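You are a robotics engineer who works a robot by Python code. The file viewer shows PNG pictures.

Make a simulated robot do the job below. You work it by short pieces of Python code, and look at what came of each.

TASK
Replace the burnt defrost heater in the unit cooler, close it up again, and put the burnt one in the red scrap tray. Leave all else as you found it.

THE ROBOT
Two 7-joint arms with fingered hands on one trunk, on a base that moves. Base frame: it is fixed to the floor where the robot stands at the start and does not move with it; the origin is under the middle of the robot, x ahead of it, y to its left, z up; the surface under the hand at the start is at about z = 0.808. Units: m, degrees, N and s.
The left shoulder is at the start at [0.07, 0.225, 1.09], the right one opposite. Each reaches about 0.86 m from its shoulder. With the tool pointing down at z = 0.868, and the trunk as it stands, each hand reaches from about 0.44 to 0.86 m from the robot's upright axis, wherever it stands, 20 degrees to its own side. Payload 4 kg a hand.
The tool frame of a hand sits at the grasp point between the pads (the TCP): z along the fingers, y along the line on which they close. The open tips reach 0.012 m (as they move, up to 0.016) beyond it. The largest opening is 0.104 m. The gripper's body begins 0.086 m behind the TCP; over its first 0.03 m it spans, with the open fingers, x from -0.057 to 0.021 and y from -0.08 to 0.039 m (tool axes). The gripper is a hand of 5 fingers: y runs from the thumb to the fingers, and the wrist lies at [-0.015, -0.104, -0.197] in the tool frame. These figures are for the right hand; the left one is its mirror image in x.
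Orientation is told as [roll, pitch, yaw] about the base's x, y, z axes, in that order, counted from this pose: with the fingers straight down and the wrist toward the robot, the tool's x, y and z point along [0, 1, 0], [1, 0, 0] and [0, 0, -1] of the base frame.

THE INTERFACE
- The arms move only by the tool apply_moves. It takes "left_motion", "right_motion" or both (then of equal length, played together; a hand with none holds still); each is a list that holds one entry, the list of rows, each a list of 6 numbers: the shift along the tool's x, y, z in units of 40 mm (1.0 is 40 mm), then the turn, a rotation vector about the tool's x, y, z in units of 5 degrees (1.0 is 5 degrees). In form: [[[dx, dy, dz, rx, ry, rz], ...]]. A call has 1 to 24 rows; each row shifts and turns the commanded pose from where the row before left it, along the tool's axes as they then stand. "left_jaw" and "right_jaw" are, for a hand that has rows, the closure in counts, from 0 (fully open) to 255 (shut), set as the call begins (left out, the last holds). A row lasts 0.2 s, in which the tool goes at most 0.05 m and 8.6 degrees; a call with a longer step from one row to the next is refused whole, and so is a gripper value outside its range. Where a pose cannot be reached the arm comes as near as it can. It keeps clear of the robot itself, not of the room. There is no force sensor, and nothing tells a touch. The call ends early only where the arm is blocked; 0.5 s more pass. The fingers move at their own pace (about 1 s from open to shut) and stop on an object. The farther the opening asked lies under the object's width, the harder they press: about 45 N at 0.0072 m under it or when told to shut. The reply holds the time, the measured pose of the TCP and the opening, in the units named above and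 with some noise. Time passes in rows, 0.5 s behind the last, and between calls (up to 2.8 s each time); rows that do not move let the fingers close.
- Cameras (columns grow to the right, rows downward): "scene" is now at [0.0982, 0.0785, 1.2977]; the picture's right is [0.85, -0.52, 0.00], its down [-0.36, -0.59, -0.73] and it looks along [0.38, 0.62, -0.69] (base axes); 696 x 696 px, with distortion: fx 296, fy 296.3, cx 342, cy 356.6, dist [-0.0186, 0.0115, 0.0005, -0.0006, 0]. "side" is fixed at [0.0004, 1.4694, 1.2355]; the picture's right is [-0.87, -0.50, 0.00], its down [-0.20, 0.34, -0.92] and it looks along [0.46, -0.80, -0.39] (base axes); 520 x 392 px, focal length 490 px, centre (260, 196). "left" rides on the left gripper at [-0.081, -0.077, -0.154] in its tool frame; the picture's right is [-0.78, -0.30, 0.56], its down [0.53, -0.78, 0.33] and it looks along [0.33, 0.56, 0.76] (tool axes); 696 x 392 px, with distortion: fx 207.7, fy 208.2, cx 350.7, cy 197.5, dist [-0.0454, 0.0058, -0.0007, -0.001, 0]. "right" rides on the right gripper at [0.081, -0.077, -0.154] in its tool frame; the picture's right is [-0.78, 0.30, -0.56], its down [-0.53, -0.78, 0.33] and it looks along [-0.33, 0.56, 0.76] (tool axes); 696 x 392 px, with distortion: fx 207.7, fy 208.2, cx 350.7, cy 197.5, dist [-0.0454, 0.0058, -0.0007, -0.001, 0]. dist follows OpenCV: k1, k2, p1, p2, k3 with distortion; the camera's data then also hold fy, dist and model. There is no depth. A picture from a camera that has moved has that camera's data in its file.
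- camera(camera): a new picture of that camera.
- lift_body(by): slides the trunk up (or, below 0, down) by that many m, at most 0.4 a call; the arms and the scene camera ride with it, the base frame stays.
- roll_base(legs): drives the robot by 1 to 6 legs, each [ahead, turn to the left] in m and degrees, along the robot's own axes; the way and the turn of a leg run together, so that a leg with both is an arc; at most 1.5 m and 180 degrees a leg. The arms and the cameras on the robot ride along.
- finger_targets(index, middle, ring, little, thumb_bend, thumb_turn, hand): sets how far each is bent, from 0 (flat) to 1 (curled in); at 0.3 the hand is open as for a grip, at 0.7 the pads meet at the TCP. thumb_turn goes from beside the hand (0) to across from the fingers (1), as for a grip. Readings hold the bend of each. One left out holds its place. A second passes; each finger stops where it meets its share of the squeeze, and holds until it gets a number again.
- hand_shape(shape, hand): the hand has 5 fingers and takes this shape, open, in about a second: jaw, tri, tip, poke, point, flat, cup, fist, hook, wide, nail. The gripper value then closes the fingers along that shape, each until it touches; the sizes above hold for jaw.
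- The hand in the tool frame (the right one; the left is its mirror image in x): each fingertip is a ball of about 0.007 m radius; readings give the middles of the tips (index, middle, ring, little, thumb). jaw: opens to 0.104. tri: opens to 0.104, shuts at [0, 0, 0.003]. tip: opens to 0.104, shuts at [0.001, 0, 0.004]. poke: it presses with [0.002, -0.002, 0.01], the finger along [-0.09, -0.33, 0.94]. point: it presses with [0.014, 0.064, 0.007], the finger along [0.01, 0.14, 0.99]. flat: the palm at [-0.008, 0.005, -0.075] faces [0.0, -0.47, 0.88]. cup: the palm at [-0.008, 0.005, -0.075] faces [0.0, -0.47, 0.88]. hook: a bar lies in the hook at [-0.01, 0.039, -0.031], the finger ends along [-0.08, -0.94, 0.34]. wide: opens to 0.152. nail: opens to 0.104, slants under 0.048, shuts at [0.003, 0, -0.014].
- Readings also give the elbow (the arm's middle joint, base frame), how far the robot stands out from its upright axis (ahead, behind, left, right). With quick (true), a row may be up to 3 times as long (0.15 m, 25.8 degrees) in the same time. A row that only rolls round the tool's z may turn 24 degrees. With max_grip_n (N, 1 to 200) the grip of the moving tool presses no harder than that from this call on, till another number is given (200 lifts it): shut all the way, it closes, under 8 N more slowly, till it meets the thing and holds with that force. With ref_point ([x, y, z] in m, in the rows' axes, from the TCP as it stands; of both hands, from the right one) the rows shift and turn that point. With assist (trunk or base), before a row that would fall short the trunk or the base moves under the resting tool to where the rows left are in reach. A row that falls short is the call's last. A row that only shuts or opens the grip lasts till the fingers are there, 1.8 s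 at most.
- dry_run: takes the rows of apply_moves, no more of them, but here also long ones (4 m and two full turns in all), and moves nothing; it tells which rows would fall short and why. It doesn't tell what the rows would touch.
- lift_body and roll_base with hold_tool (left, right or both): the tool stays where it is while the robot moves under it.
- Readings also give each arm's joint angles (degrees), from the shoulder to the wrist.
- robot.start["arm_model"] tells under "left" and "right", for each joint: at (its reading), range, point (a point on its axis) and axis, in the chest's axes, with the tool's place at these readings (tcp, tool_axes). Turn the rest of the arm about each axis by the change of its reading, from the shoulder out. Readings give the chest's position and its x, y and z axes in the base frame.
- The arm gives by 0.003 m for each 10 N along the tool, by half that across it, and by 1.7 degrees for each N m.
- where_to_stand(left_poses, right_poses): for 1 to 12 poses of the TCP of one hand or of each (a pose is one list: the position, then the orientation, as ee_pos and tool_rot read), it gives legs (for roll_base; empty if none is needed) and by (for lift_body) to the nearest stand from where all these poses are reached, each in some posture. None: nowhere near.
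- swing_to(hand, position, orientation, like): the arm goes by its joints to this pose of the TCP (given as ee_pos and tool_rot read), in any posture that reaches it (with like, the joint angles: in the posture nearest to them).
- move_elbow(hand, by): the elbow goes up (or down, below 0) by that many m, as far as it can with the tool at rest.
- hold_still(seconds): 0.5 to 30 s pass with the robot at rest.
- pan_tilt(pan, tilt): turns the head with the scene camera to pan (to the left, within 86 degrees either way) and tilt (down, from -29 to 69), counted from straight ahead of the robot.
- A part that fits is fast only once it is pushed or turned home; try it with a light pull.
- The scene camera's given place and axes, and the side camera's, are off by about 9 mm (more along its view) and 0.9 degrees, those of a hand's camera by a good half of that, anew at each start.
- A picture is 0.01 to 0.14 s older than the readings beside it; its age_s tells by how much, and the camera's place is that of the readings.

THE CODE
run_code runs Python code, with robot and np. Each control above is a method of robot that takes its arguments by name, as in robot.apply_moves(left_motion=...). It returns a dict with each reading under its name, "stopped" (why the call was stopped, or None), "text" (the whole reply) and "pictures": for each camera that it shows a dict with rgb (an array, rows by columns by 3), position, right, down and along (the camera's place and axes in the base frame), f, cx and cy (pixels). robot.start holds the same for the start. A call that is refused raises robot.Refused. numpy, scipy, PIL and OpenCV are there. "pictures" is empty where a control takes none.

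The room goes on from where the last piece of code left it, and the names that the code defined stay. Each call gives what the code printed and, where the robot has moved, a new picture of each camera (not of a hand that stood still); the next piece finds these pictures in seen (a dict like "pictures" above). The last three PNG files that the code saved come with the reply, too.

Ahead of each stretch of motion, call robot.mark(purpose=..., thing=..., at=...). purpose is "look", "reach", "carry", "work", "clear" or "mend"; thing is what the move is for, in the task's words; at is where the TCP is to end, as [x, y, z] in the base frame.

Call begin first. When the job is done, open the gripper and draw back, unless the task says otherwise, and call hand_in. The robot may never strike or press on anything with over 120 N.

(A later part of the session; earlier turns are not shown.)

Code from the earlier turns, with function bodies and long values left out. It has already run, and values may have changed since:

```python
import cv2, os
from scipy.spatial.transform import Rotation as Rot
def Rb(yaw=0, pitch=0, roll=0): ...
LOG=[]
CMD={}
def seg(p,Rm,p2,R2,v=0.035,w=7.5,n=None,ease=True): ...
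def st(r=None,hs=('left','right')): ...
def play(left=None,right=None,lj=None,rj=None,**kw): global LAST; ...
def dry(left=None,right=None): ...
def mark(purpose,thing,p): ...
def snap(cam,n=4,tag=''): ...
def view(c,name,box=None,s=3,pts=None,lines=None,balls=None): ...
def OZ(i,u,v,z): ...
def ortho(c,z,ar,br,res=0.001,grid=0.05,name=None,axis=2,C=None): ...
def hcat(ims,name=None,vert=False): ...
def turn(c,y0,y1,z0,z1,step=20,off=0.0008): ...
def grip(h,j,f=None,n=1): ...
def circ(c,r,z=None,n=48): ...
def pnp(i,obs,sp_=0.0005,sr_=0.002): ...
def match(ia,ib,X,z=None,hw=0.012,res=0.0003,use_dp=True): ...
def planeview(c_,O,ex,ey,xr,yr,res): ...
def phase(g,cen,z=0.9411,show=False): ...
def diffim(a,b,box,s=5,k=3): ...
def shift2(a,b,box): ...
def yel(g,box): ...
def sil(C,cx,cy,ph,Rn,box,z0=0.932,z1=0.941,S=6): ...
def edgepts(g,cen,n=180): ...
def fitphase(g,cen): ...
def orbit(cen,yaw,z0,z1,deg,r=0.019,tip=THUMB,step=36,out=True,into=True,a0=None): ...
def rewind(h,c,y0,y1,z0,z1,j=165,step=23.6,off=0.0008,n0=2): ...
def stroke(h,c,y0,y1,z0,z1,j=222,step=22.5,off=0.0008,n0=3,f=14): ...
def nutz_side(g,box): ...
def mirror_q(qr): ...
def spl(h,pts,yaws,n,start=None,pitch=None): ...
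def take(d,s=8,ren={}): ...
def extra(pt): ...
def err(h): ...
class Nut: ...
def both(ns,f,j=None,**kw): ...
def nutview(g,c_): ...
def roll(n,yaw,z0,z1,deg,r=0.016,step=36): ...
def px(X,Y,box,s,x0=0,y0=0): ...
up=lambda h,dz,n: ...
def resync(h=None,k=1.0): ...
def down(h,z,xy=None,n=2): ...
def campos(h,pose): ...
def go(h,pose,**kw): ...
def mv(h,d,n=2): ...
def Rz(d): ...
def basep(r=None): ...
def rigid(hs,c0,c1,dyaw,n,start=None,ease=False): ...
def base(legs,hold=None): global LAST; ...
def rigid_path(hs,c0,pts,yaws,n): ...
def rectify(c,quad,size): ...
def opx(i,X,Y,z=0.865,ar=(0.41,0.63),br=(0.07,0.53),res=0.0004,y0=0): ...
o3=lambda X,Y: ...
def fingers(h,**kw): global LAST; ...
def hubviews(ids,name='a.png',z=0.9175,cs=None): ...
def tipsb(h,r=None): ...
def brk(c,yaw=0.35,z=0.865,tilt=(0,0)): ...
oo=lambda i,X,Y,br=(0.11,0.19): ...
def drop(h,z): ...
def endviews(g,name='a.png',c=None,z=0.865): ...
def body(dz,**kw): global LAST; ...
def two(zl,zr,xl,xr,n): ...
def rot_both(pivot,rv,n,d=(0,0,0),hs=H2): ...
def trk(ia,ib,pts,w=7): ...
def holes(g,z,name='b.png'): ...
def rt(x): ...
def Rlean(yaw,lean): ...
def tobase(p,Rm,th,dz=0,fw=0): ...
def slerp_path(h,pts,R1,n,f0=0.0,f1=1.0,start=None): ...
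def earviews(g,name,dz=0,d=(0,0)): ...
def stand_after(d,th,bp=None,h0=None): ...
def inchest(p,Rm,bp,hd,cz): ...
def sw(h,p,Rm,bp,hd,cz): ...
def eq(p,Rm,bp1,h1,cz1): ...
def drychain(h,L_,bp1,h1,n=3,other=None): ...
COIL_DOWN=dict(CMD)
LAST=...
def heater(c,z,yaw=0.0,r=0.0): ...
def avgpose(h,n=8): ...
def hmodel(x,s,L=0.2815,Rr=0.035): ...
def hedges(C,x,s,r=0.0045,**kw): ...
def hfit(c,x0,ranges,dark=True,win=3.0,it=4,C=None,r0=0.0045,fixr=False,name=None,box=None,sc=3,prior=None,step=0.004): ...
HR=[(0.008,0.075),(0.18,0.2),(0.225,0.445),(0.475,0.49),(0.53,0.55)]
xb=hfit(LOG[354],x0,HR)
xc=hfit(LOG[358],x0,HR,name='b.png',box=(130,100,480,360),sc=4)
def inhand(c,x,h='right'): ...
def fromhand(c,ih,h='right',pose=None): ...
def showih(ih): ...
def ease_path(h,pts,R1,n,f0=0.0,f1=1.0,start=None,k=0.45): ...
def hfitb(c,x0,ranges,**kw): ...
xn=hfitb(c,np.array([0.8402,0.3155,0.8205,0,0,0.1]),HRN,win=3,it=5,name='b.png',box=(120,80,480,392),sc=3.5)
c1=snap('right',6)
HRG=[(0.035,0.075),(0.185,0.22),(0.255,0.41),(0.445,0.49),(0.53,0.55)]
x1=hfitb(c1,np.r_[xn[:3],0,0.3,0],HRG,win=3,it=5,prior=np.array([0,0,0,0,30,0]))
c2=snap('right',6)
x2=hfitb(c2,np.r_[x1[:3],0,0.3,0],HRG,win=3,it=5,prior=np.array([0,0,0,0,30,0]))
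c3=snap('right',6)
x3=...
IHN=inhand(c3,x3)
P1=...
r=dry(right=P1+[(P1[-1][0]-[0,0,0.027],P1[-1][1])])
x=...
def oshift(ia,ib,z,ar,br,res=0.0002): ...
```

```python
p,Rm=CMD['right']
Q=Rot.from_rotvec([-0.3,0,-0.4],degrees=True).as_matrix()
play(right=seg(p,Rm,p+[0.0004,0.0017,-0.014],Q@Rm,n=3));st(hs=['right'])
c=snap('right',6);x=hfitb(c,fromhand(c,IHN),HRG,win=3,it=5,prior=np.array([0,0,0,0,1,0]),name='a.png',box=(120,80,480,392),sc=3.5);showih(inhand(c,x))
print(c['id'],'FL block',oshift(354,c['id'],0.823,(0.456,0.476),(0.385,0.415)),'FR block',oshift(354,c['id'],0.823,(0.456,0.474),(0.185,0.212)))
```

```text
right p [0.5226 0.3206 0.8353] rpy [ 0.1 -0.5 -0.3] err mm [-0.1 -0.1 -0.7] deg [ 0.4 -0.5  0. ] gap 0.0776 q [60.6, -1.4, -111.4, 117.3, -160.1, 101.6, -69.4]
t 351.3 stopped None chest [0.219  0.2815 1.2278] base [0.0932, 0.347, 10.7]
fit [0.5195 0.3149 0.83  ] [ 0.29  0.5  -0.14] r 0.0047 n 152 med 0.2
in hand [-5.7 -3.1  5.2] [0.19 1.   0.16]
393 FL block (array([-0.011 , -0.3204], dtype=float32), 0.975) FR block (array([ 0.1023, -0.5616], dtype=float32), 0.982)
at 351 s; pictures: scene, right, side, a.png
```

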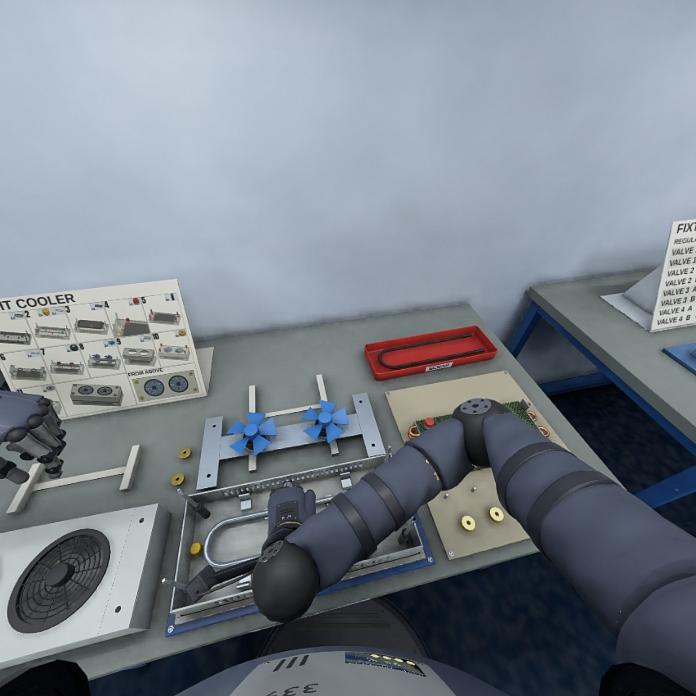

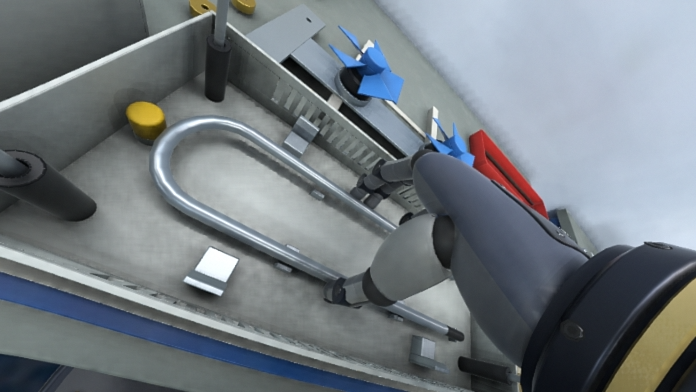

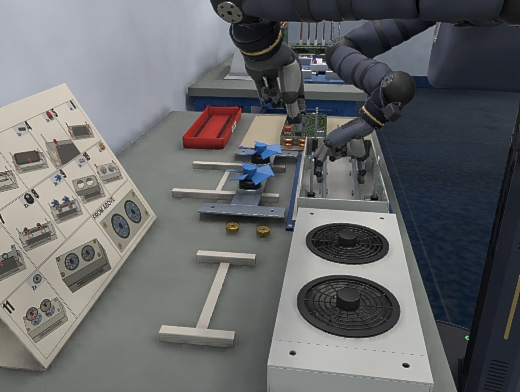

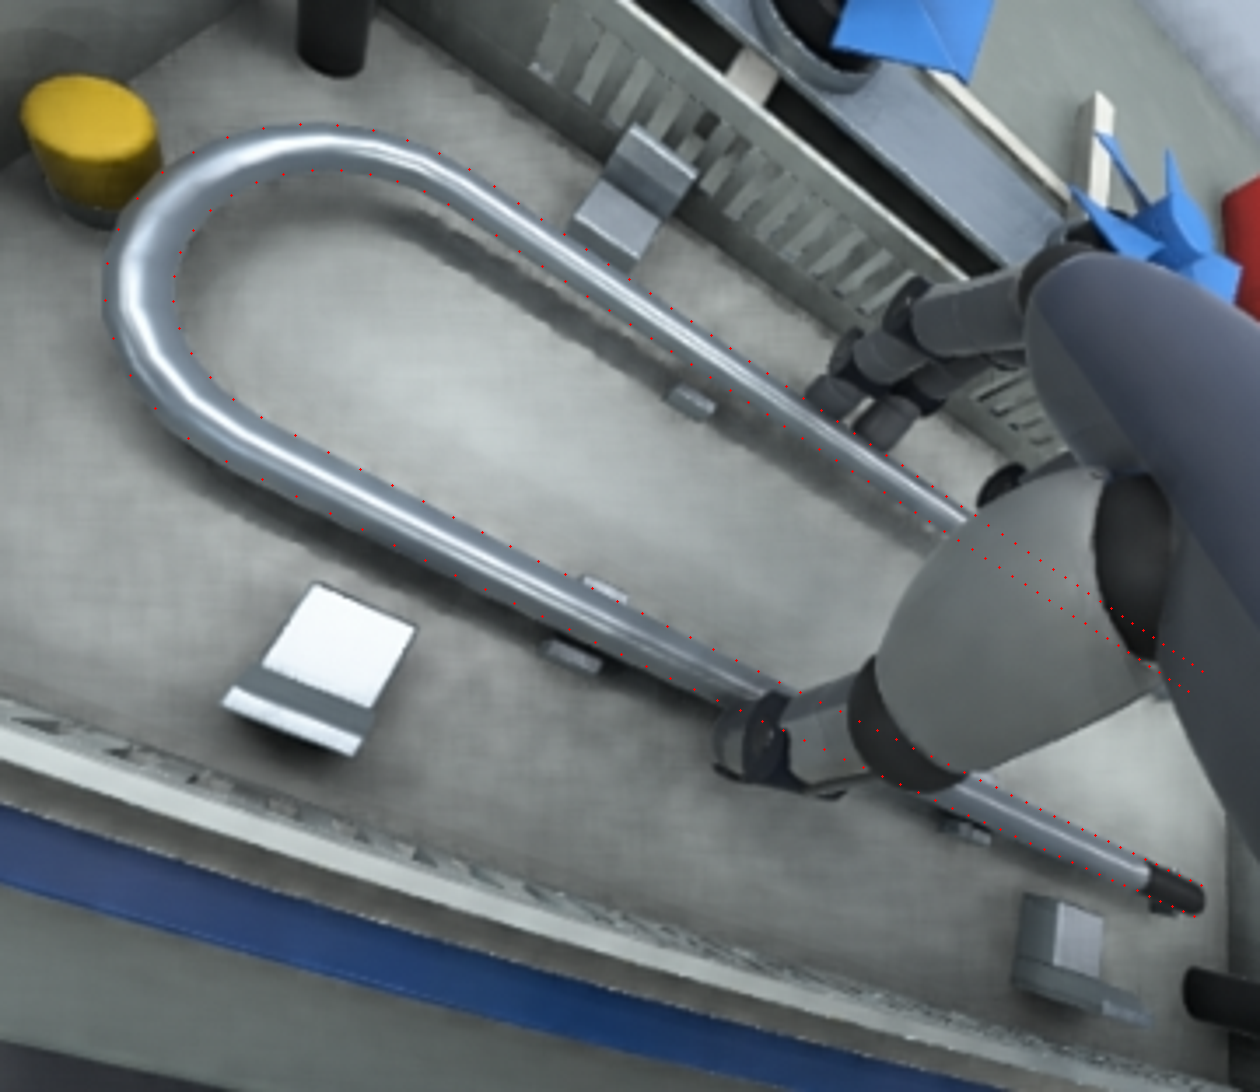

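```python
p,Rm=CMD['right']
play(right=seg(p,Rm,p+[0.0002,-0.0004,-0.0125],Rz(0.2)@Rm,n=4));st(hs=['right']);print(LAST['right_fingertips'])
c=snap('right',6);x=hfitb(c,fromhand(c,IHN),HR[:0]+[(0.035,0.075),(0.18,0.2),(0.225,0.445),(0.475,0.49),(0.53,0.55)],win=3,it=5,prior=np.array([0,0,0,0,1,0]),name='a.png',box=(120,80,480,392),sc=3.5);showih(inhand(c,x))
print(c['id'],'FL block',oshift(354,c['id'],0.823,(0.456,0.476),(0.385,0.415)),'FR block',oshift(354,c['id'],0.823,(0.456,0.474),(0.185,0.212)))
hcat([ortho(LOG[i],0.818,(0.465,0.505),(0.13,0.42),0.0002,0.01) for i in (354,c['id'])],'b.png',vert=True)
```

```text
right p [0.5232 0.3192 0.8244] rpy [ 0.1 -0.5 -0.3] err mm [ 0.3 -1.1  0.9] deg [ 0.4 -0.5 -0.2] gap 0.0775 q [60.0, -1.3, -112.9, 115.9, -161.2, 100.1, -68.9]
t 352.4 stopped None chest [0.219  0.2818 1.2279] base [0.0932, 0.347, 10.7]
[[0.0082, 0.0405, 0.0045], [-0.0089, 0.0419, 0.0044], [-0.0249, -0.0042, -0.0653], [-0.0367, -0.0049, -0.0709], [-0.0005, -0.0466, 0.0038]]
fit [0.5193 0.3136 0.8192] [-0.02  0.67 -0.01] r 0.0046 n 161 med 0.22
in hand [-5.6 -3.9  5.2] [-0.12  1.17  0.29]
394 FL block (array([-0.253 , -1.1327], dtype=float32), 0.99) FR block (array([-0.0541, -2.3439], dtype=float32), 0.97)
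at 352 s; pictures: scene, right, side, a.png, b.png
```

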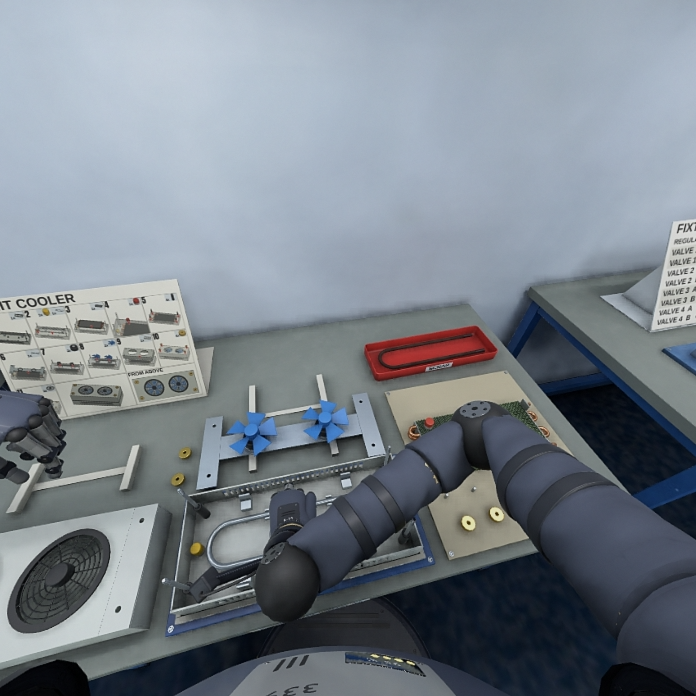

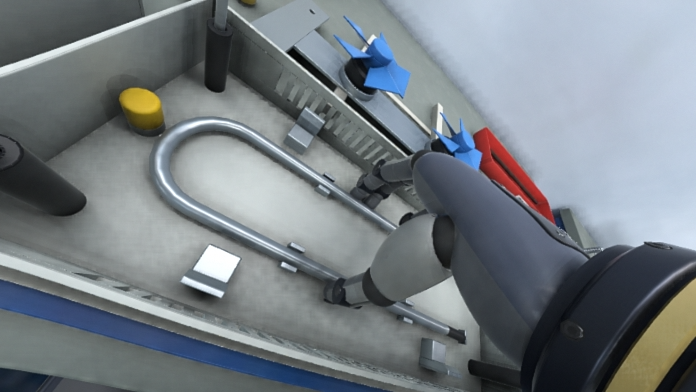

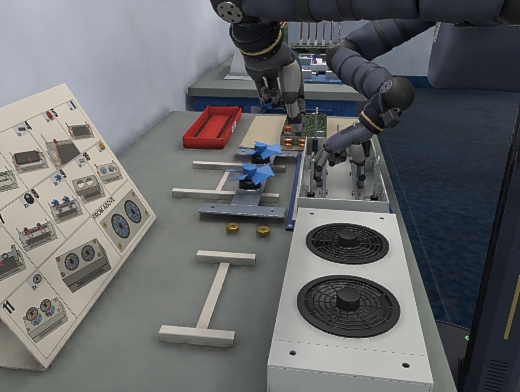

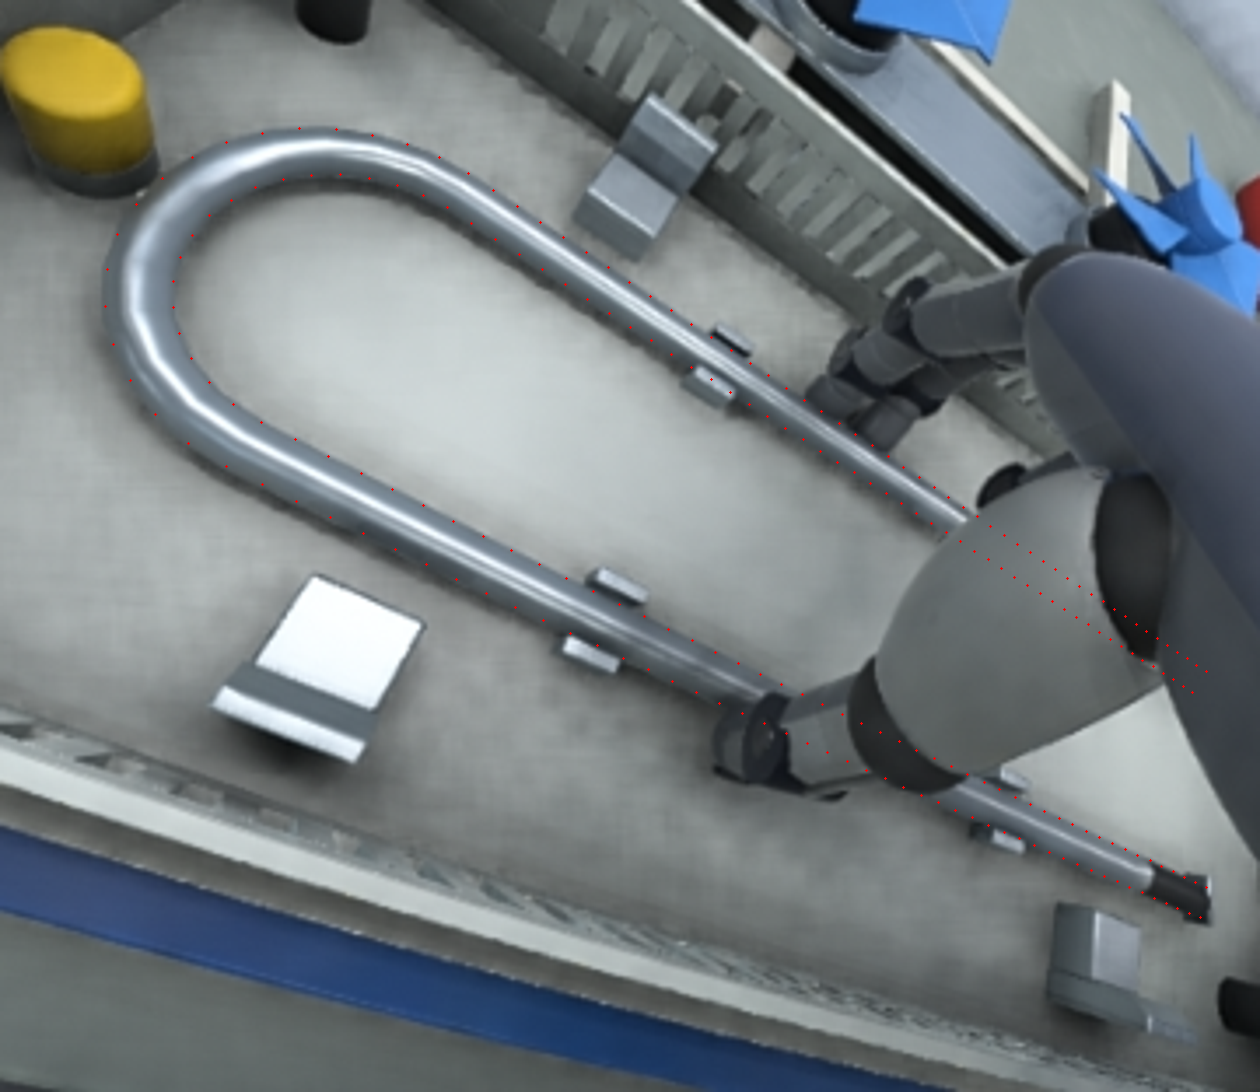

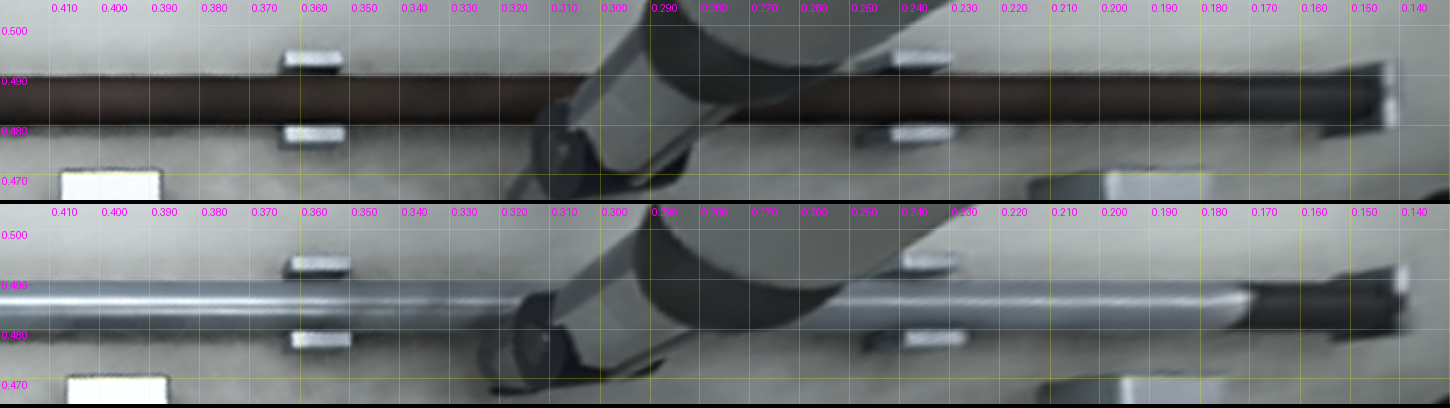

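```python
mark('clear','new defrost heater',CMD['right'][0]+[0,0,0.09])
grip('right',20)
play(right=mv('right',(0,0,0.095),4));st(hs=['right'])
g=[snap(c,8)['id'] for c in ['scene','side','left','right']];print(g)
c=LOG[g[3]]
x=hfitb(c,np.array([0.5197,0.314,0.8185,0,0.5,0.1]),[(0.035,0.05),(0.125,0.2),(0.225,0.445),(0.475,0.565)],win=3,it=5,prior=np.array([0,0,0,0,30,0]))
xo=hfit(LOG[350],np.array([0.5197,0.314,0.8185,0,0.5,0.1]),[(0.008,0.05),(0.125,0.2),(0.225,0.445),(0.475,0.565)],prior=np.array([0,0,0,0,30,0]))
print('FL block',oshift(350,c['id'],0.823,(0.456,0.476),(0.385,0.415)),'FR block',oshift(350,c['id'],0.823,(0.456,0.474),(0.185,0.212)))
hcat([ortho(LOG[i],0.818,(0.46,0.58),(0.13,0.50),0.00025,0.02) for i in (350,c['id'])],'b.png',vert=True)
hcat([view(LOG[i],None,(300,150,380,205),9) for i in (325,g[1])],'a.png')
```

```text
right p [0.5203 0.3187 0.9181] rpy [ 0.1 -0.5 -0.2] err mm [-2.6 -1.6 -0.4] deg [ 0.4 -0.5 -0.1] gap 0.0953 q [63.2, -2.4, -99.4, 125.3, -153.0, 112.6, -74.4]
t 355.3 stopped None chest [0.2187 0.2834 1.2259] base [0.0932, 0.347, 10.7]
[395, 396, 397, 398]
fit [0.5207 0.3155 0.8179] [-0.2   0.5   0.04] r 0.0044 n 202 med 0.2
fit [0.5199 0.3151 0.8181] [-0.17  0.5   0.14] r 0.0048 n 216 med 0.01
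FL block (array([ 1.8468, -0.3147], dtype=float32), 0.994) FR block (array([ 1.736 , -0.4386], dtype=float32), 0.988)
at 355 s; pictures: scene, right, side, b.png, a.png
```

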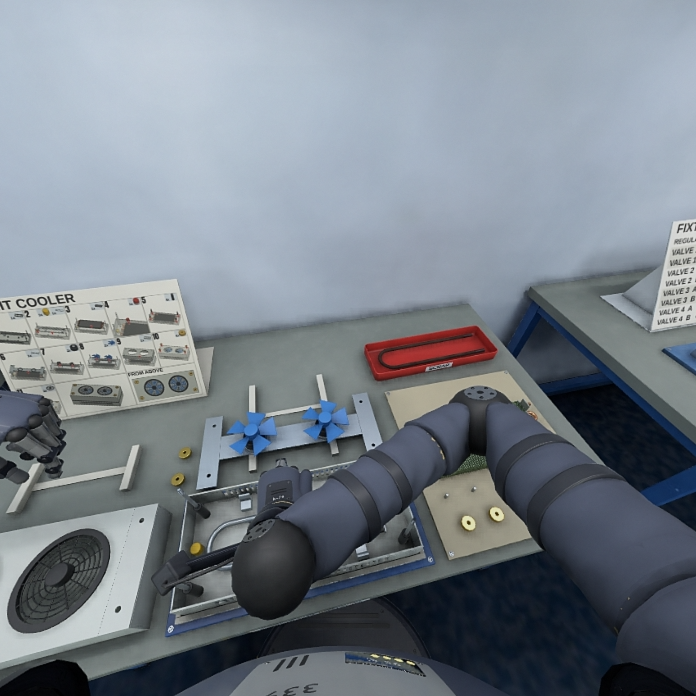

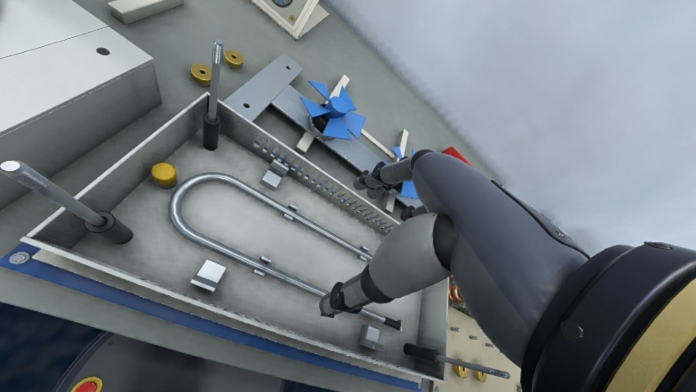

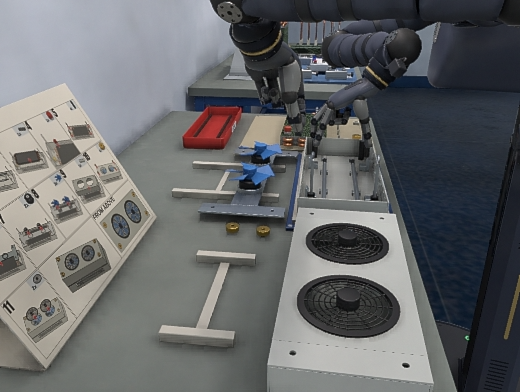

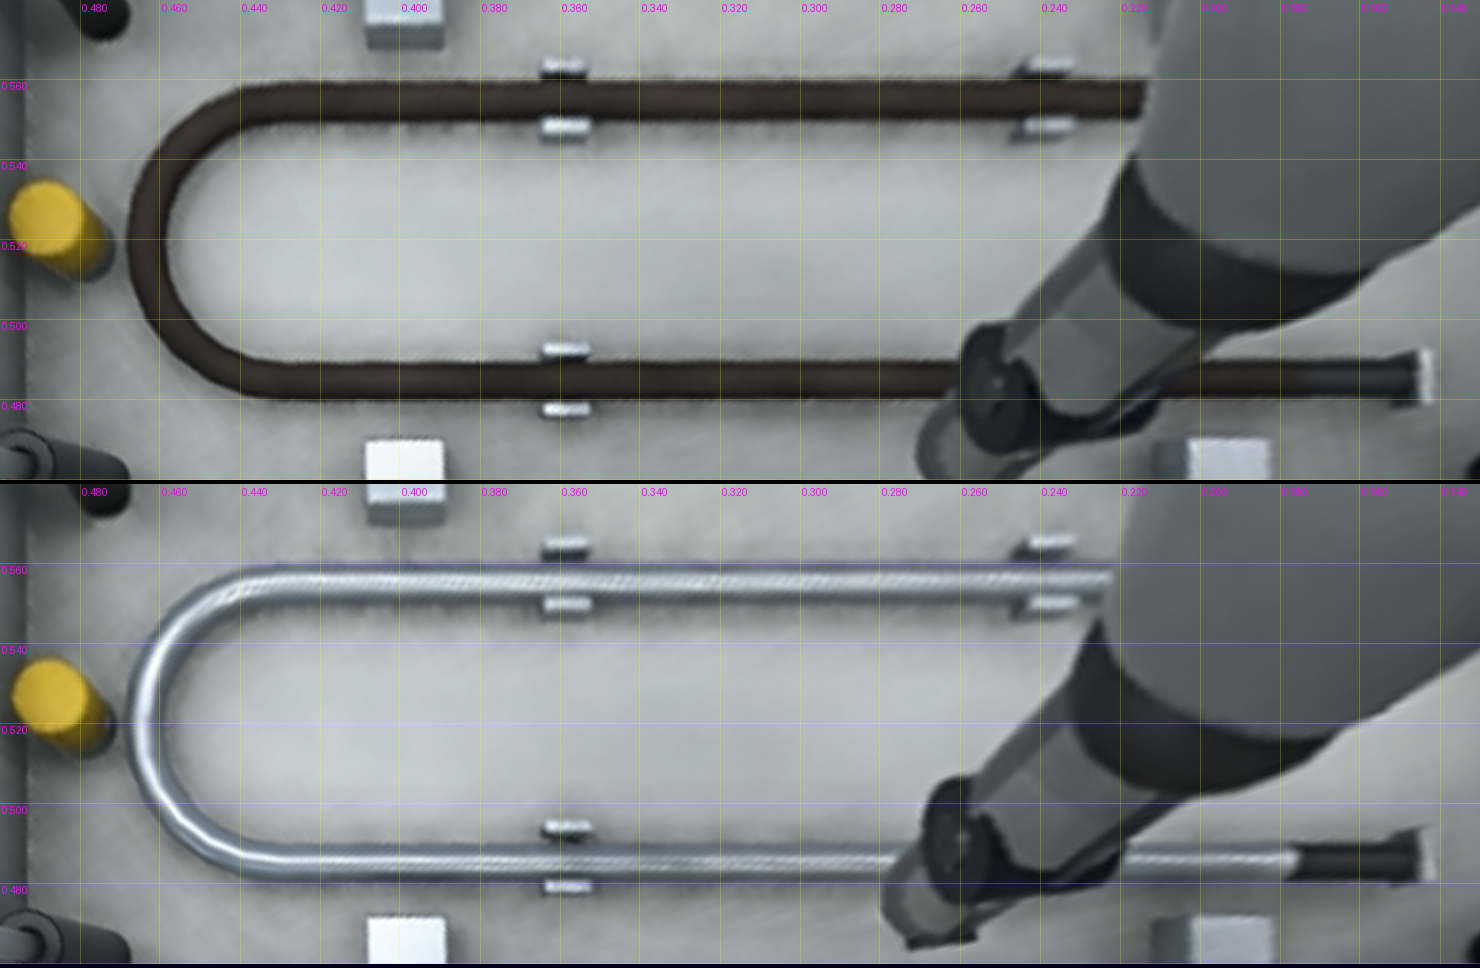

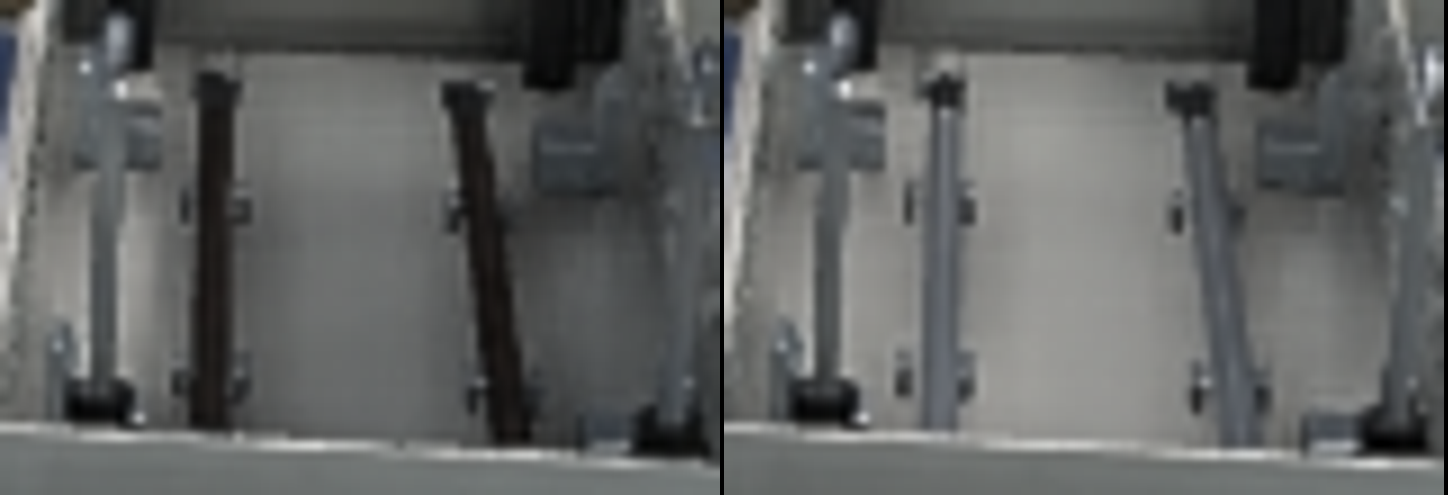

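```python
pl,pr=COIL_DOWN['left'][0],COIL_DOWN['right'][0]
mark('reach','coil',pr)
LAST=robot.hand_shape(shape='tip',hand='right')
PL_=ease_path('left',[(0.60,0.25,1.02),pl+[0.01,0.03,0.125],pl+[0,0,0.055],pl+[0,0,0.012]],COIL_DOWN['left'][1],24,k=0.35)
PR_=ease_path('right',[(0.53,0.26,0.975),(0.60,0.03,1.0),pr+[-0.005,0.03,0.12],pr+[0,0,0.055],pr+[0,0,0.012]],COIL_DOWN['right'][1],24,f0=0.06,f1=0.85,k=0.35)
for P in (PL_,PR_): print(max(np.linalg.norm(a[0]-b[0]) for a,b in zip(P,P[1:])),max(Rot.from_matrix(a[1].T@b[1]).magnitude()*57.3 for a,b in zip(P,P[1:])))
r=dry(left=PL_,right=PR_)
if 'every row is in reach' in r['text']:
    play(left=PL_,right=PR_,lj=192,rj=192);st()
    g=[snap(c,4)['id'] for c in ['scene','side','left','right']];print(g)
    hcat([hcat([view(LOG[i],None,(255,215,395,315),5) for i in (345,g[2])]),hcat([view(LOG[i],None,(280,195,420,295),5) for i in (346,g[3])])],'b.png',vert=True)
```

```text
0.03904536444220643 0.0
0.03978219273000019 5.932562157295179
every row is in reach
left fingertips at the last pose, as now bent (base frame): [[0.525, 0.215, 0.857], [0.537, 0.246, 0.904], [0.553, 0.255, 0.907], [0.564, 0.26, 0.911], [0.512, 0.253, 0.858]]
right fingertips at the last pose, as now bent (base frame): [[0.732, -0.036, 0.856], [0.691, 0.014, 0.9], [0.672, 0.011, 0.905], [0.66, 0.009, 0.909], [0.692, 0.074, 0.858]]
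left p [0.5682 0.0144 0.8598] rpy [-15.3  -0.7 -93. ] err mm [-0.3 -3.1 -1.4] deg [ 0.1  0.3 -0.1] gap 0.0268 q [66.8, 3.7, -93.1, 81.0, 86.1, -45.3, -5.0]
right p [ 0.6627 -0.2584  0.8576] rpy [ 15.3   1.2 -92.5] err mm [ 1.2 -0.9 -3.6] deg [ 0.4 -0.3  0.4] gap 0.0246 q [87.0, 59.9, -118.8, 97.8, -136.4, 72.5, -37.2]
t 361.6 stopped None chest [0.2181 0.2819 1.2269] base [0.0932, 0.347, 10.7]
[399, 400, 401, 402]
at 362 s; pictures: scene, right, left, side, b.png
```

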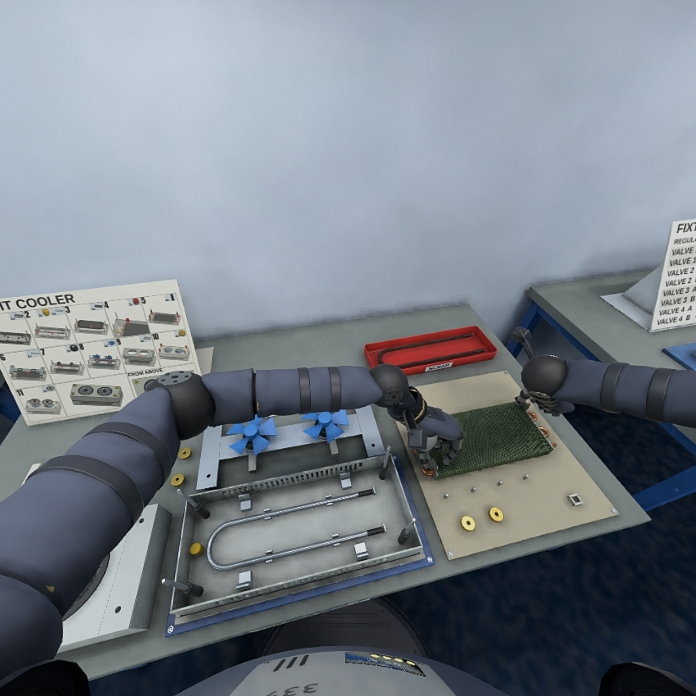

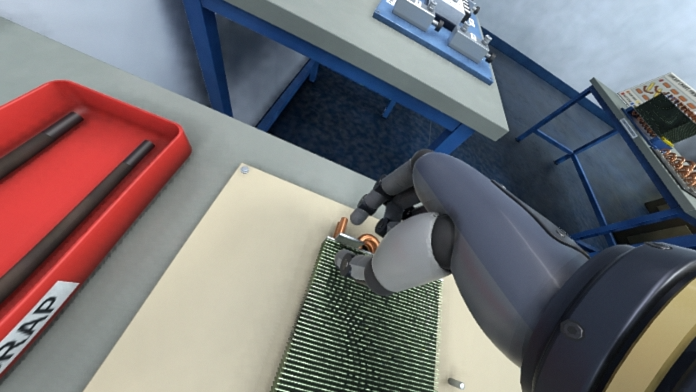

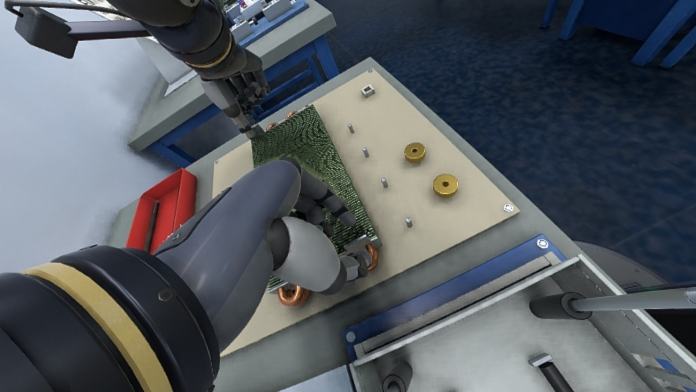

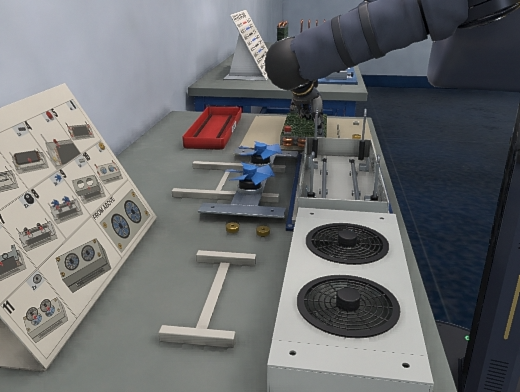

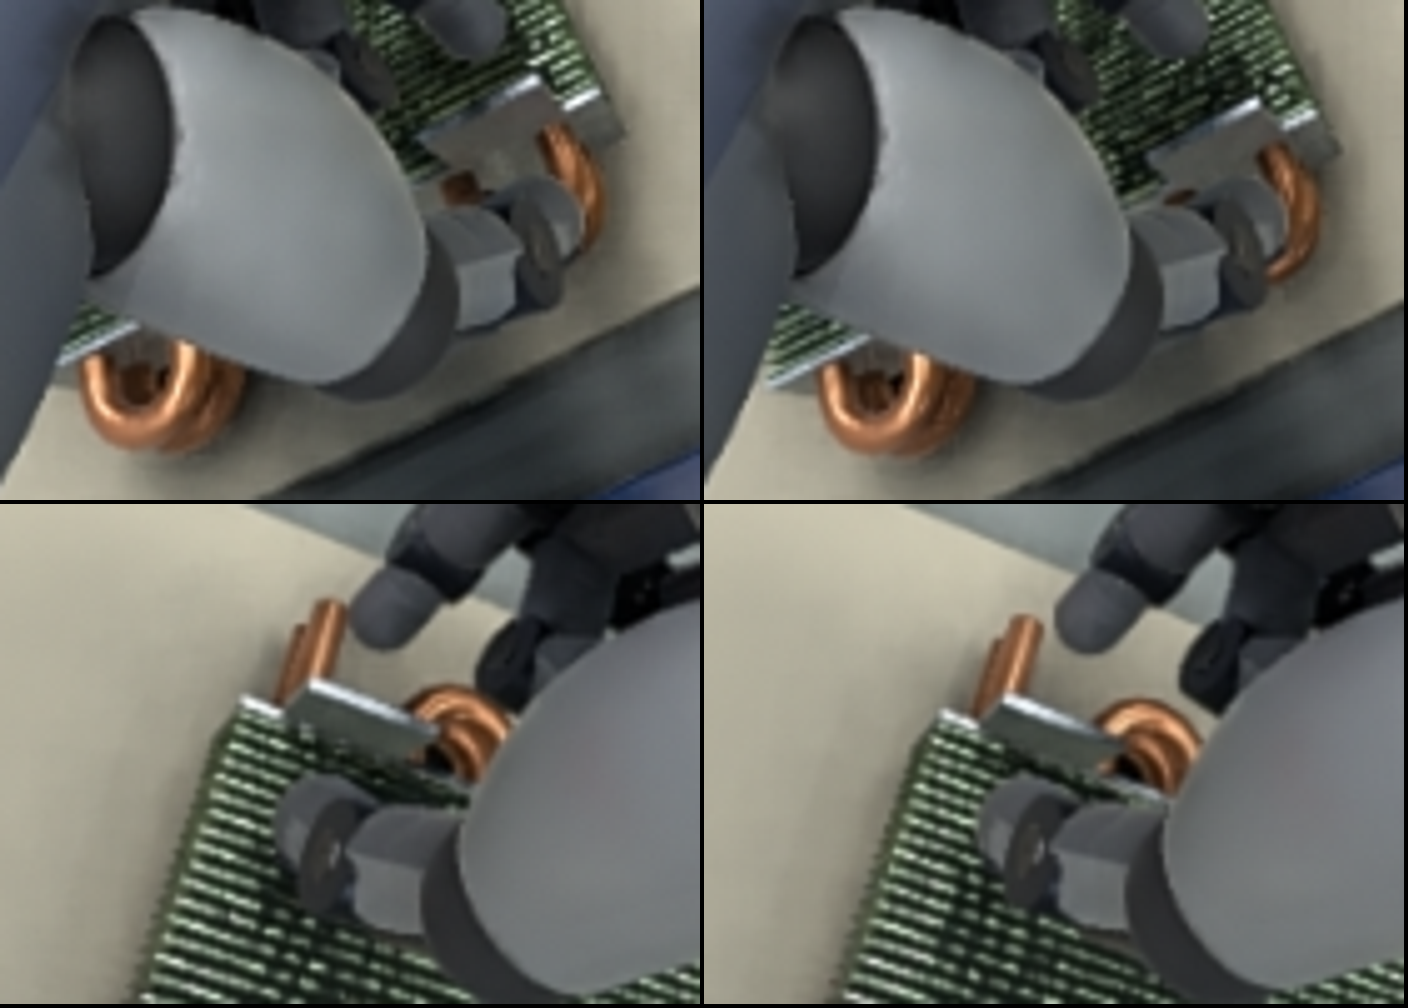

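```python
play(left=mv('left',(0.0008,0.001,-0.0108),2),right=mv('right',(0,0.0003,-0.009),2));st()
ga=[snap(c,3)['id'] for c in ['left','right']]
print(shift2(LOG[345],LOG[ga[0]],(345,226,380,250)),shift2(LOG[346],LOG[ga[1]],(322,212,352,242)))
play(left=[CMD['left']],right=[CMD['right']],lj=255,rj=255,max_grip_n=20);st()
gb=[snap(c,3)['id'] for c in ['left','right']]
hcat([hcat([view(LOG[i],None,(255,215,395,315),4) for i in (345,ga[0],gb[0])]),hcat([view(LOG[i],None,(280,195,420,295),4) for i in (346,ga[1],gb[1])])],'a.png',vert=True)
```

```text
left p [0.5713 0.0151 0.8503] rpy [-15.3  -0.8 -92.9] err mm [ 2.  -3.4 -0.1] deg [-0.   0.3 -0. ] gap 0.0268 q [65.7, 3.5, -93.3, 79.7, 86.1, -44.7, -6.5]
right p [ 0.663  -0.2573  0.8498] rpy [ 15.3   1.2 -92.5] err mm [ 1.5 -0.1 -2.4] deg [ 0.4 -0.3  0.4] gap 0.0246 q [85.9, 59.3, -119.0, 97.0, -136.9, 71.7, -36.5]
t 362.3 stopped None chest [0.2179 0.282  1.2269] base [0.0932, 0.347, 10.7]
[ 1.41 -0.73] [ 0.77 -0.65]
left p [0.5714 0.0155 0.8501] rpy [-15.3  -0.8 -92.9] err mm [ 2.1 -3.  -0.3] deg [-0.   0.3 -0. ] gap 0.0 q [65.7, 3.6, -93.3, 79.8, 86.1, -44.7, -6.5]
right p [ 0.663  -0.2575  0.8496] rpy [ 15.1   1.2 -92.4] err mm [ 1.5 -0.3 -2.6] deg [ 0.4 -0.1  0.5] gap 0.0001 q [85.9, 59.3, -119.0, 96.9, -136.9, 71.7, -36.4]
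t 364.0 stopped None chest [0.218  0.282  1.2269] base [0.0932, 0.347, 10.7]
at 364 s; pictures: scene, right, left, side, a.png
```

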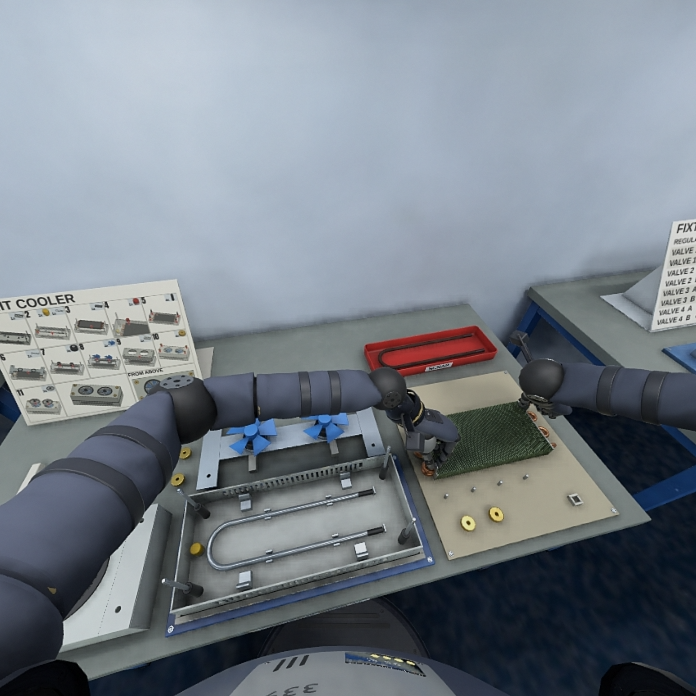

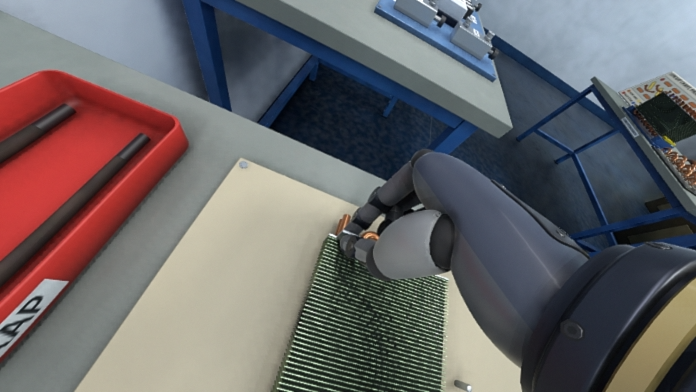

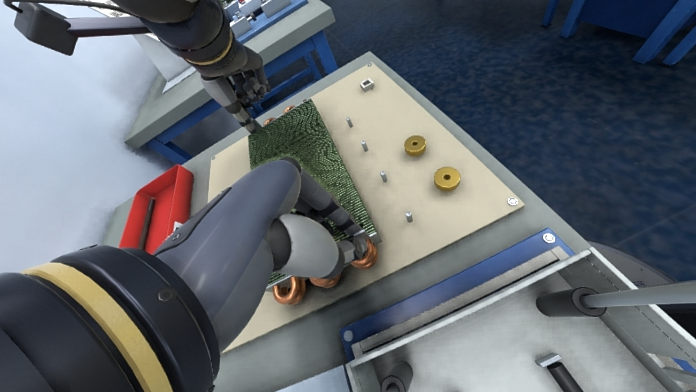

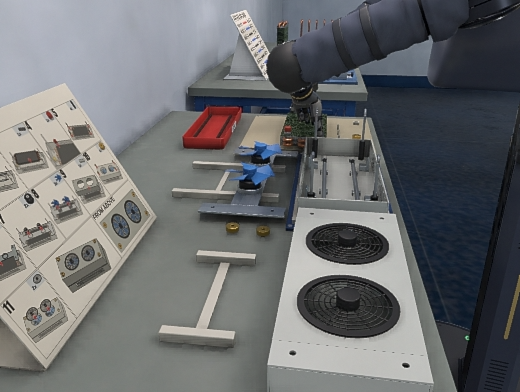

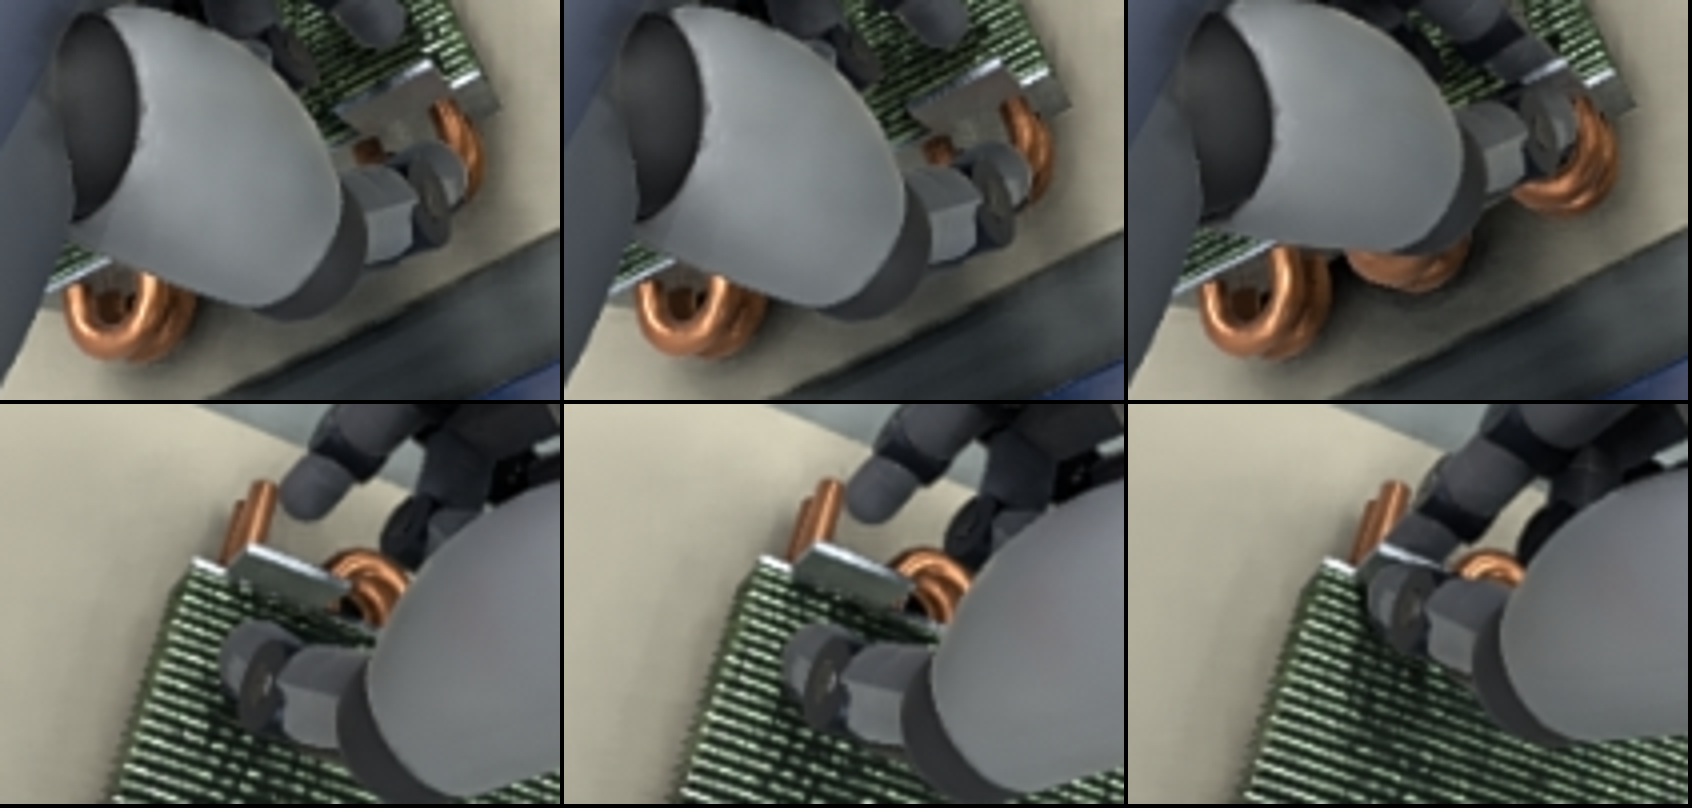

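```python
mark('carry','coil',(0.5665,0.162,0.865))
body(0.02);st()
gc=[snap(c,3)['id'] for c in ['left','right','side']]
for box in [(265,270,305,305),(355,228,382,255)]: print('L',shift2(LOG[gb[0]],LOG[gc[0]],box),shift2(LOG[337],LOG[gc[0]],box))
for box in [(322,212,352,242),(362,228,382,243)]: print('R',shift2(LOG[gb[1]],LOG[gc[1]],box),shift2(LOG[338],LOG[gc[1]],box))
hcat([hcat([view(LOG[i],None,(255,215,395,315),4) for i in (337,gb[0],gc[0])]),hcat([view(LOG[i],None,(280,195,420,295),4) for i in (338,gb[1],gc[1])])],'a.png',vert=True)
hcat([view(LOG[336],None,(270,95,340,150),8),view(LOG[gc[2]],None,(270,95,340,150),8)],'b.png')
```

```text
left p [0.5722 0.0148 0.8697] rpy [-15.3  -0.8 -92.9] err mm [ 2.9 -3.7 -0.7] deg [-0.   0.3 -0. ] gap 0.0 q [66.5, 3.6, -94.0, 80.1, 86.6, -44.2, -5.9]
right p [ 0.6631 -0.2588  0.8689] rpy [ 15.1   1.2 -92.5] err mm [ 1.6 -1.6 -3.3] deg [ 0.4 -0.1  0.4] gap 0.0001 q [87.3, 59.2, -120.5, 97.4, -136.4, 71.6, -36.0]
t 365.0 stopped None chest [0.2215 0.2812 1.2427] base [0.0932, 0.347, 10.7]
L [-0.98  0.39] [3.69 0.23]
L [-0.24  0.12] [1.41 0.24]
R [ 0.2  -0.39] [0.01 0.42]
Traceback (most recent call last):
  File "code183", line 5, in <module>
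    for box in [(322,212,352,242),(362,228,382,243)]: print('R',shift2(LOG[gb[1]],LOG[gc[1]],box),shift2(LOG[338],LOG[gc[1]],box))
                                                                ~~~~~~^^^^^^^^^^^^^^^^^^^^^^^^^^^
  File "code37", line 4, in shift2
    Wm=np.eye(2,3,dtype='f4');v,Wm=cv2.findTransformECC(A,Bm,Wm,cv2.MOTION_TRANSLATION,(3,100,1e-6),None,3)
                                   ~~~~~~~~~~~~~~~~~~~~^^^^^^^^^^^^^^^^^^^^^^^^^^^^^^^^^^^^^^^^^^^^^^^^^^^^
cv2.error: OpenCV(4.12.0) /io/opencv/modules/video/src/ecc.cpp:589: error: (-7:Iterations do not converge) The algorithm stopped before its convergence. The correlation is going to be minimized. Images may be uncorrelated or non-overlapped in function 'findTransformECC'
at 365 s; pictures: scene, right, left, side
```

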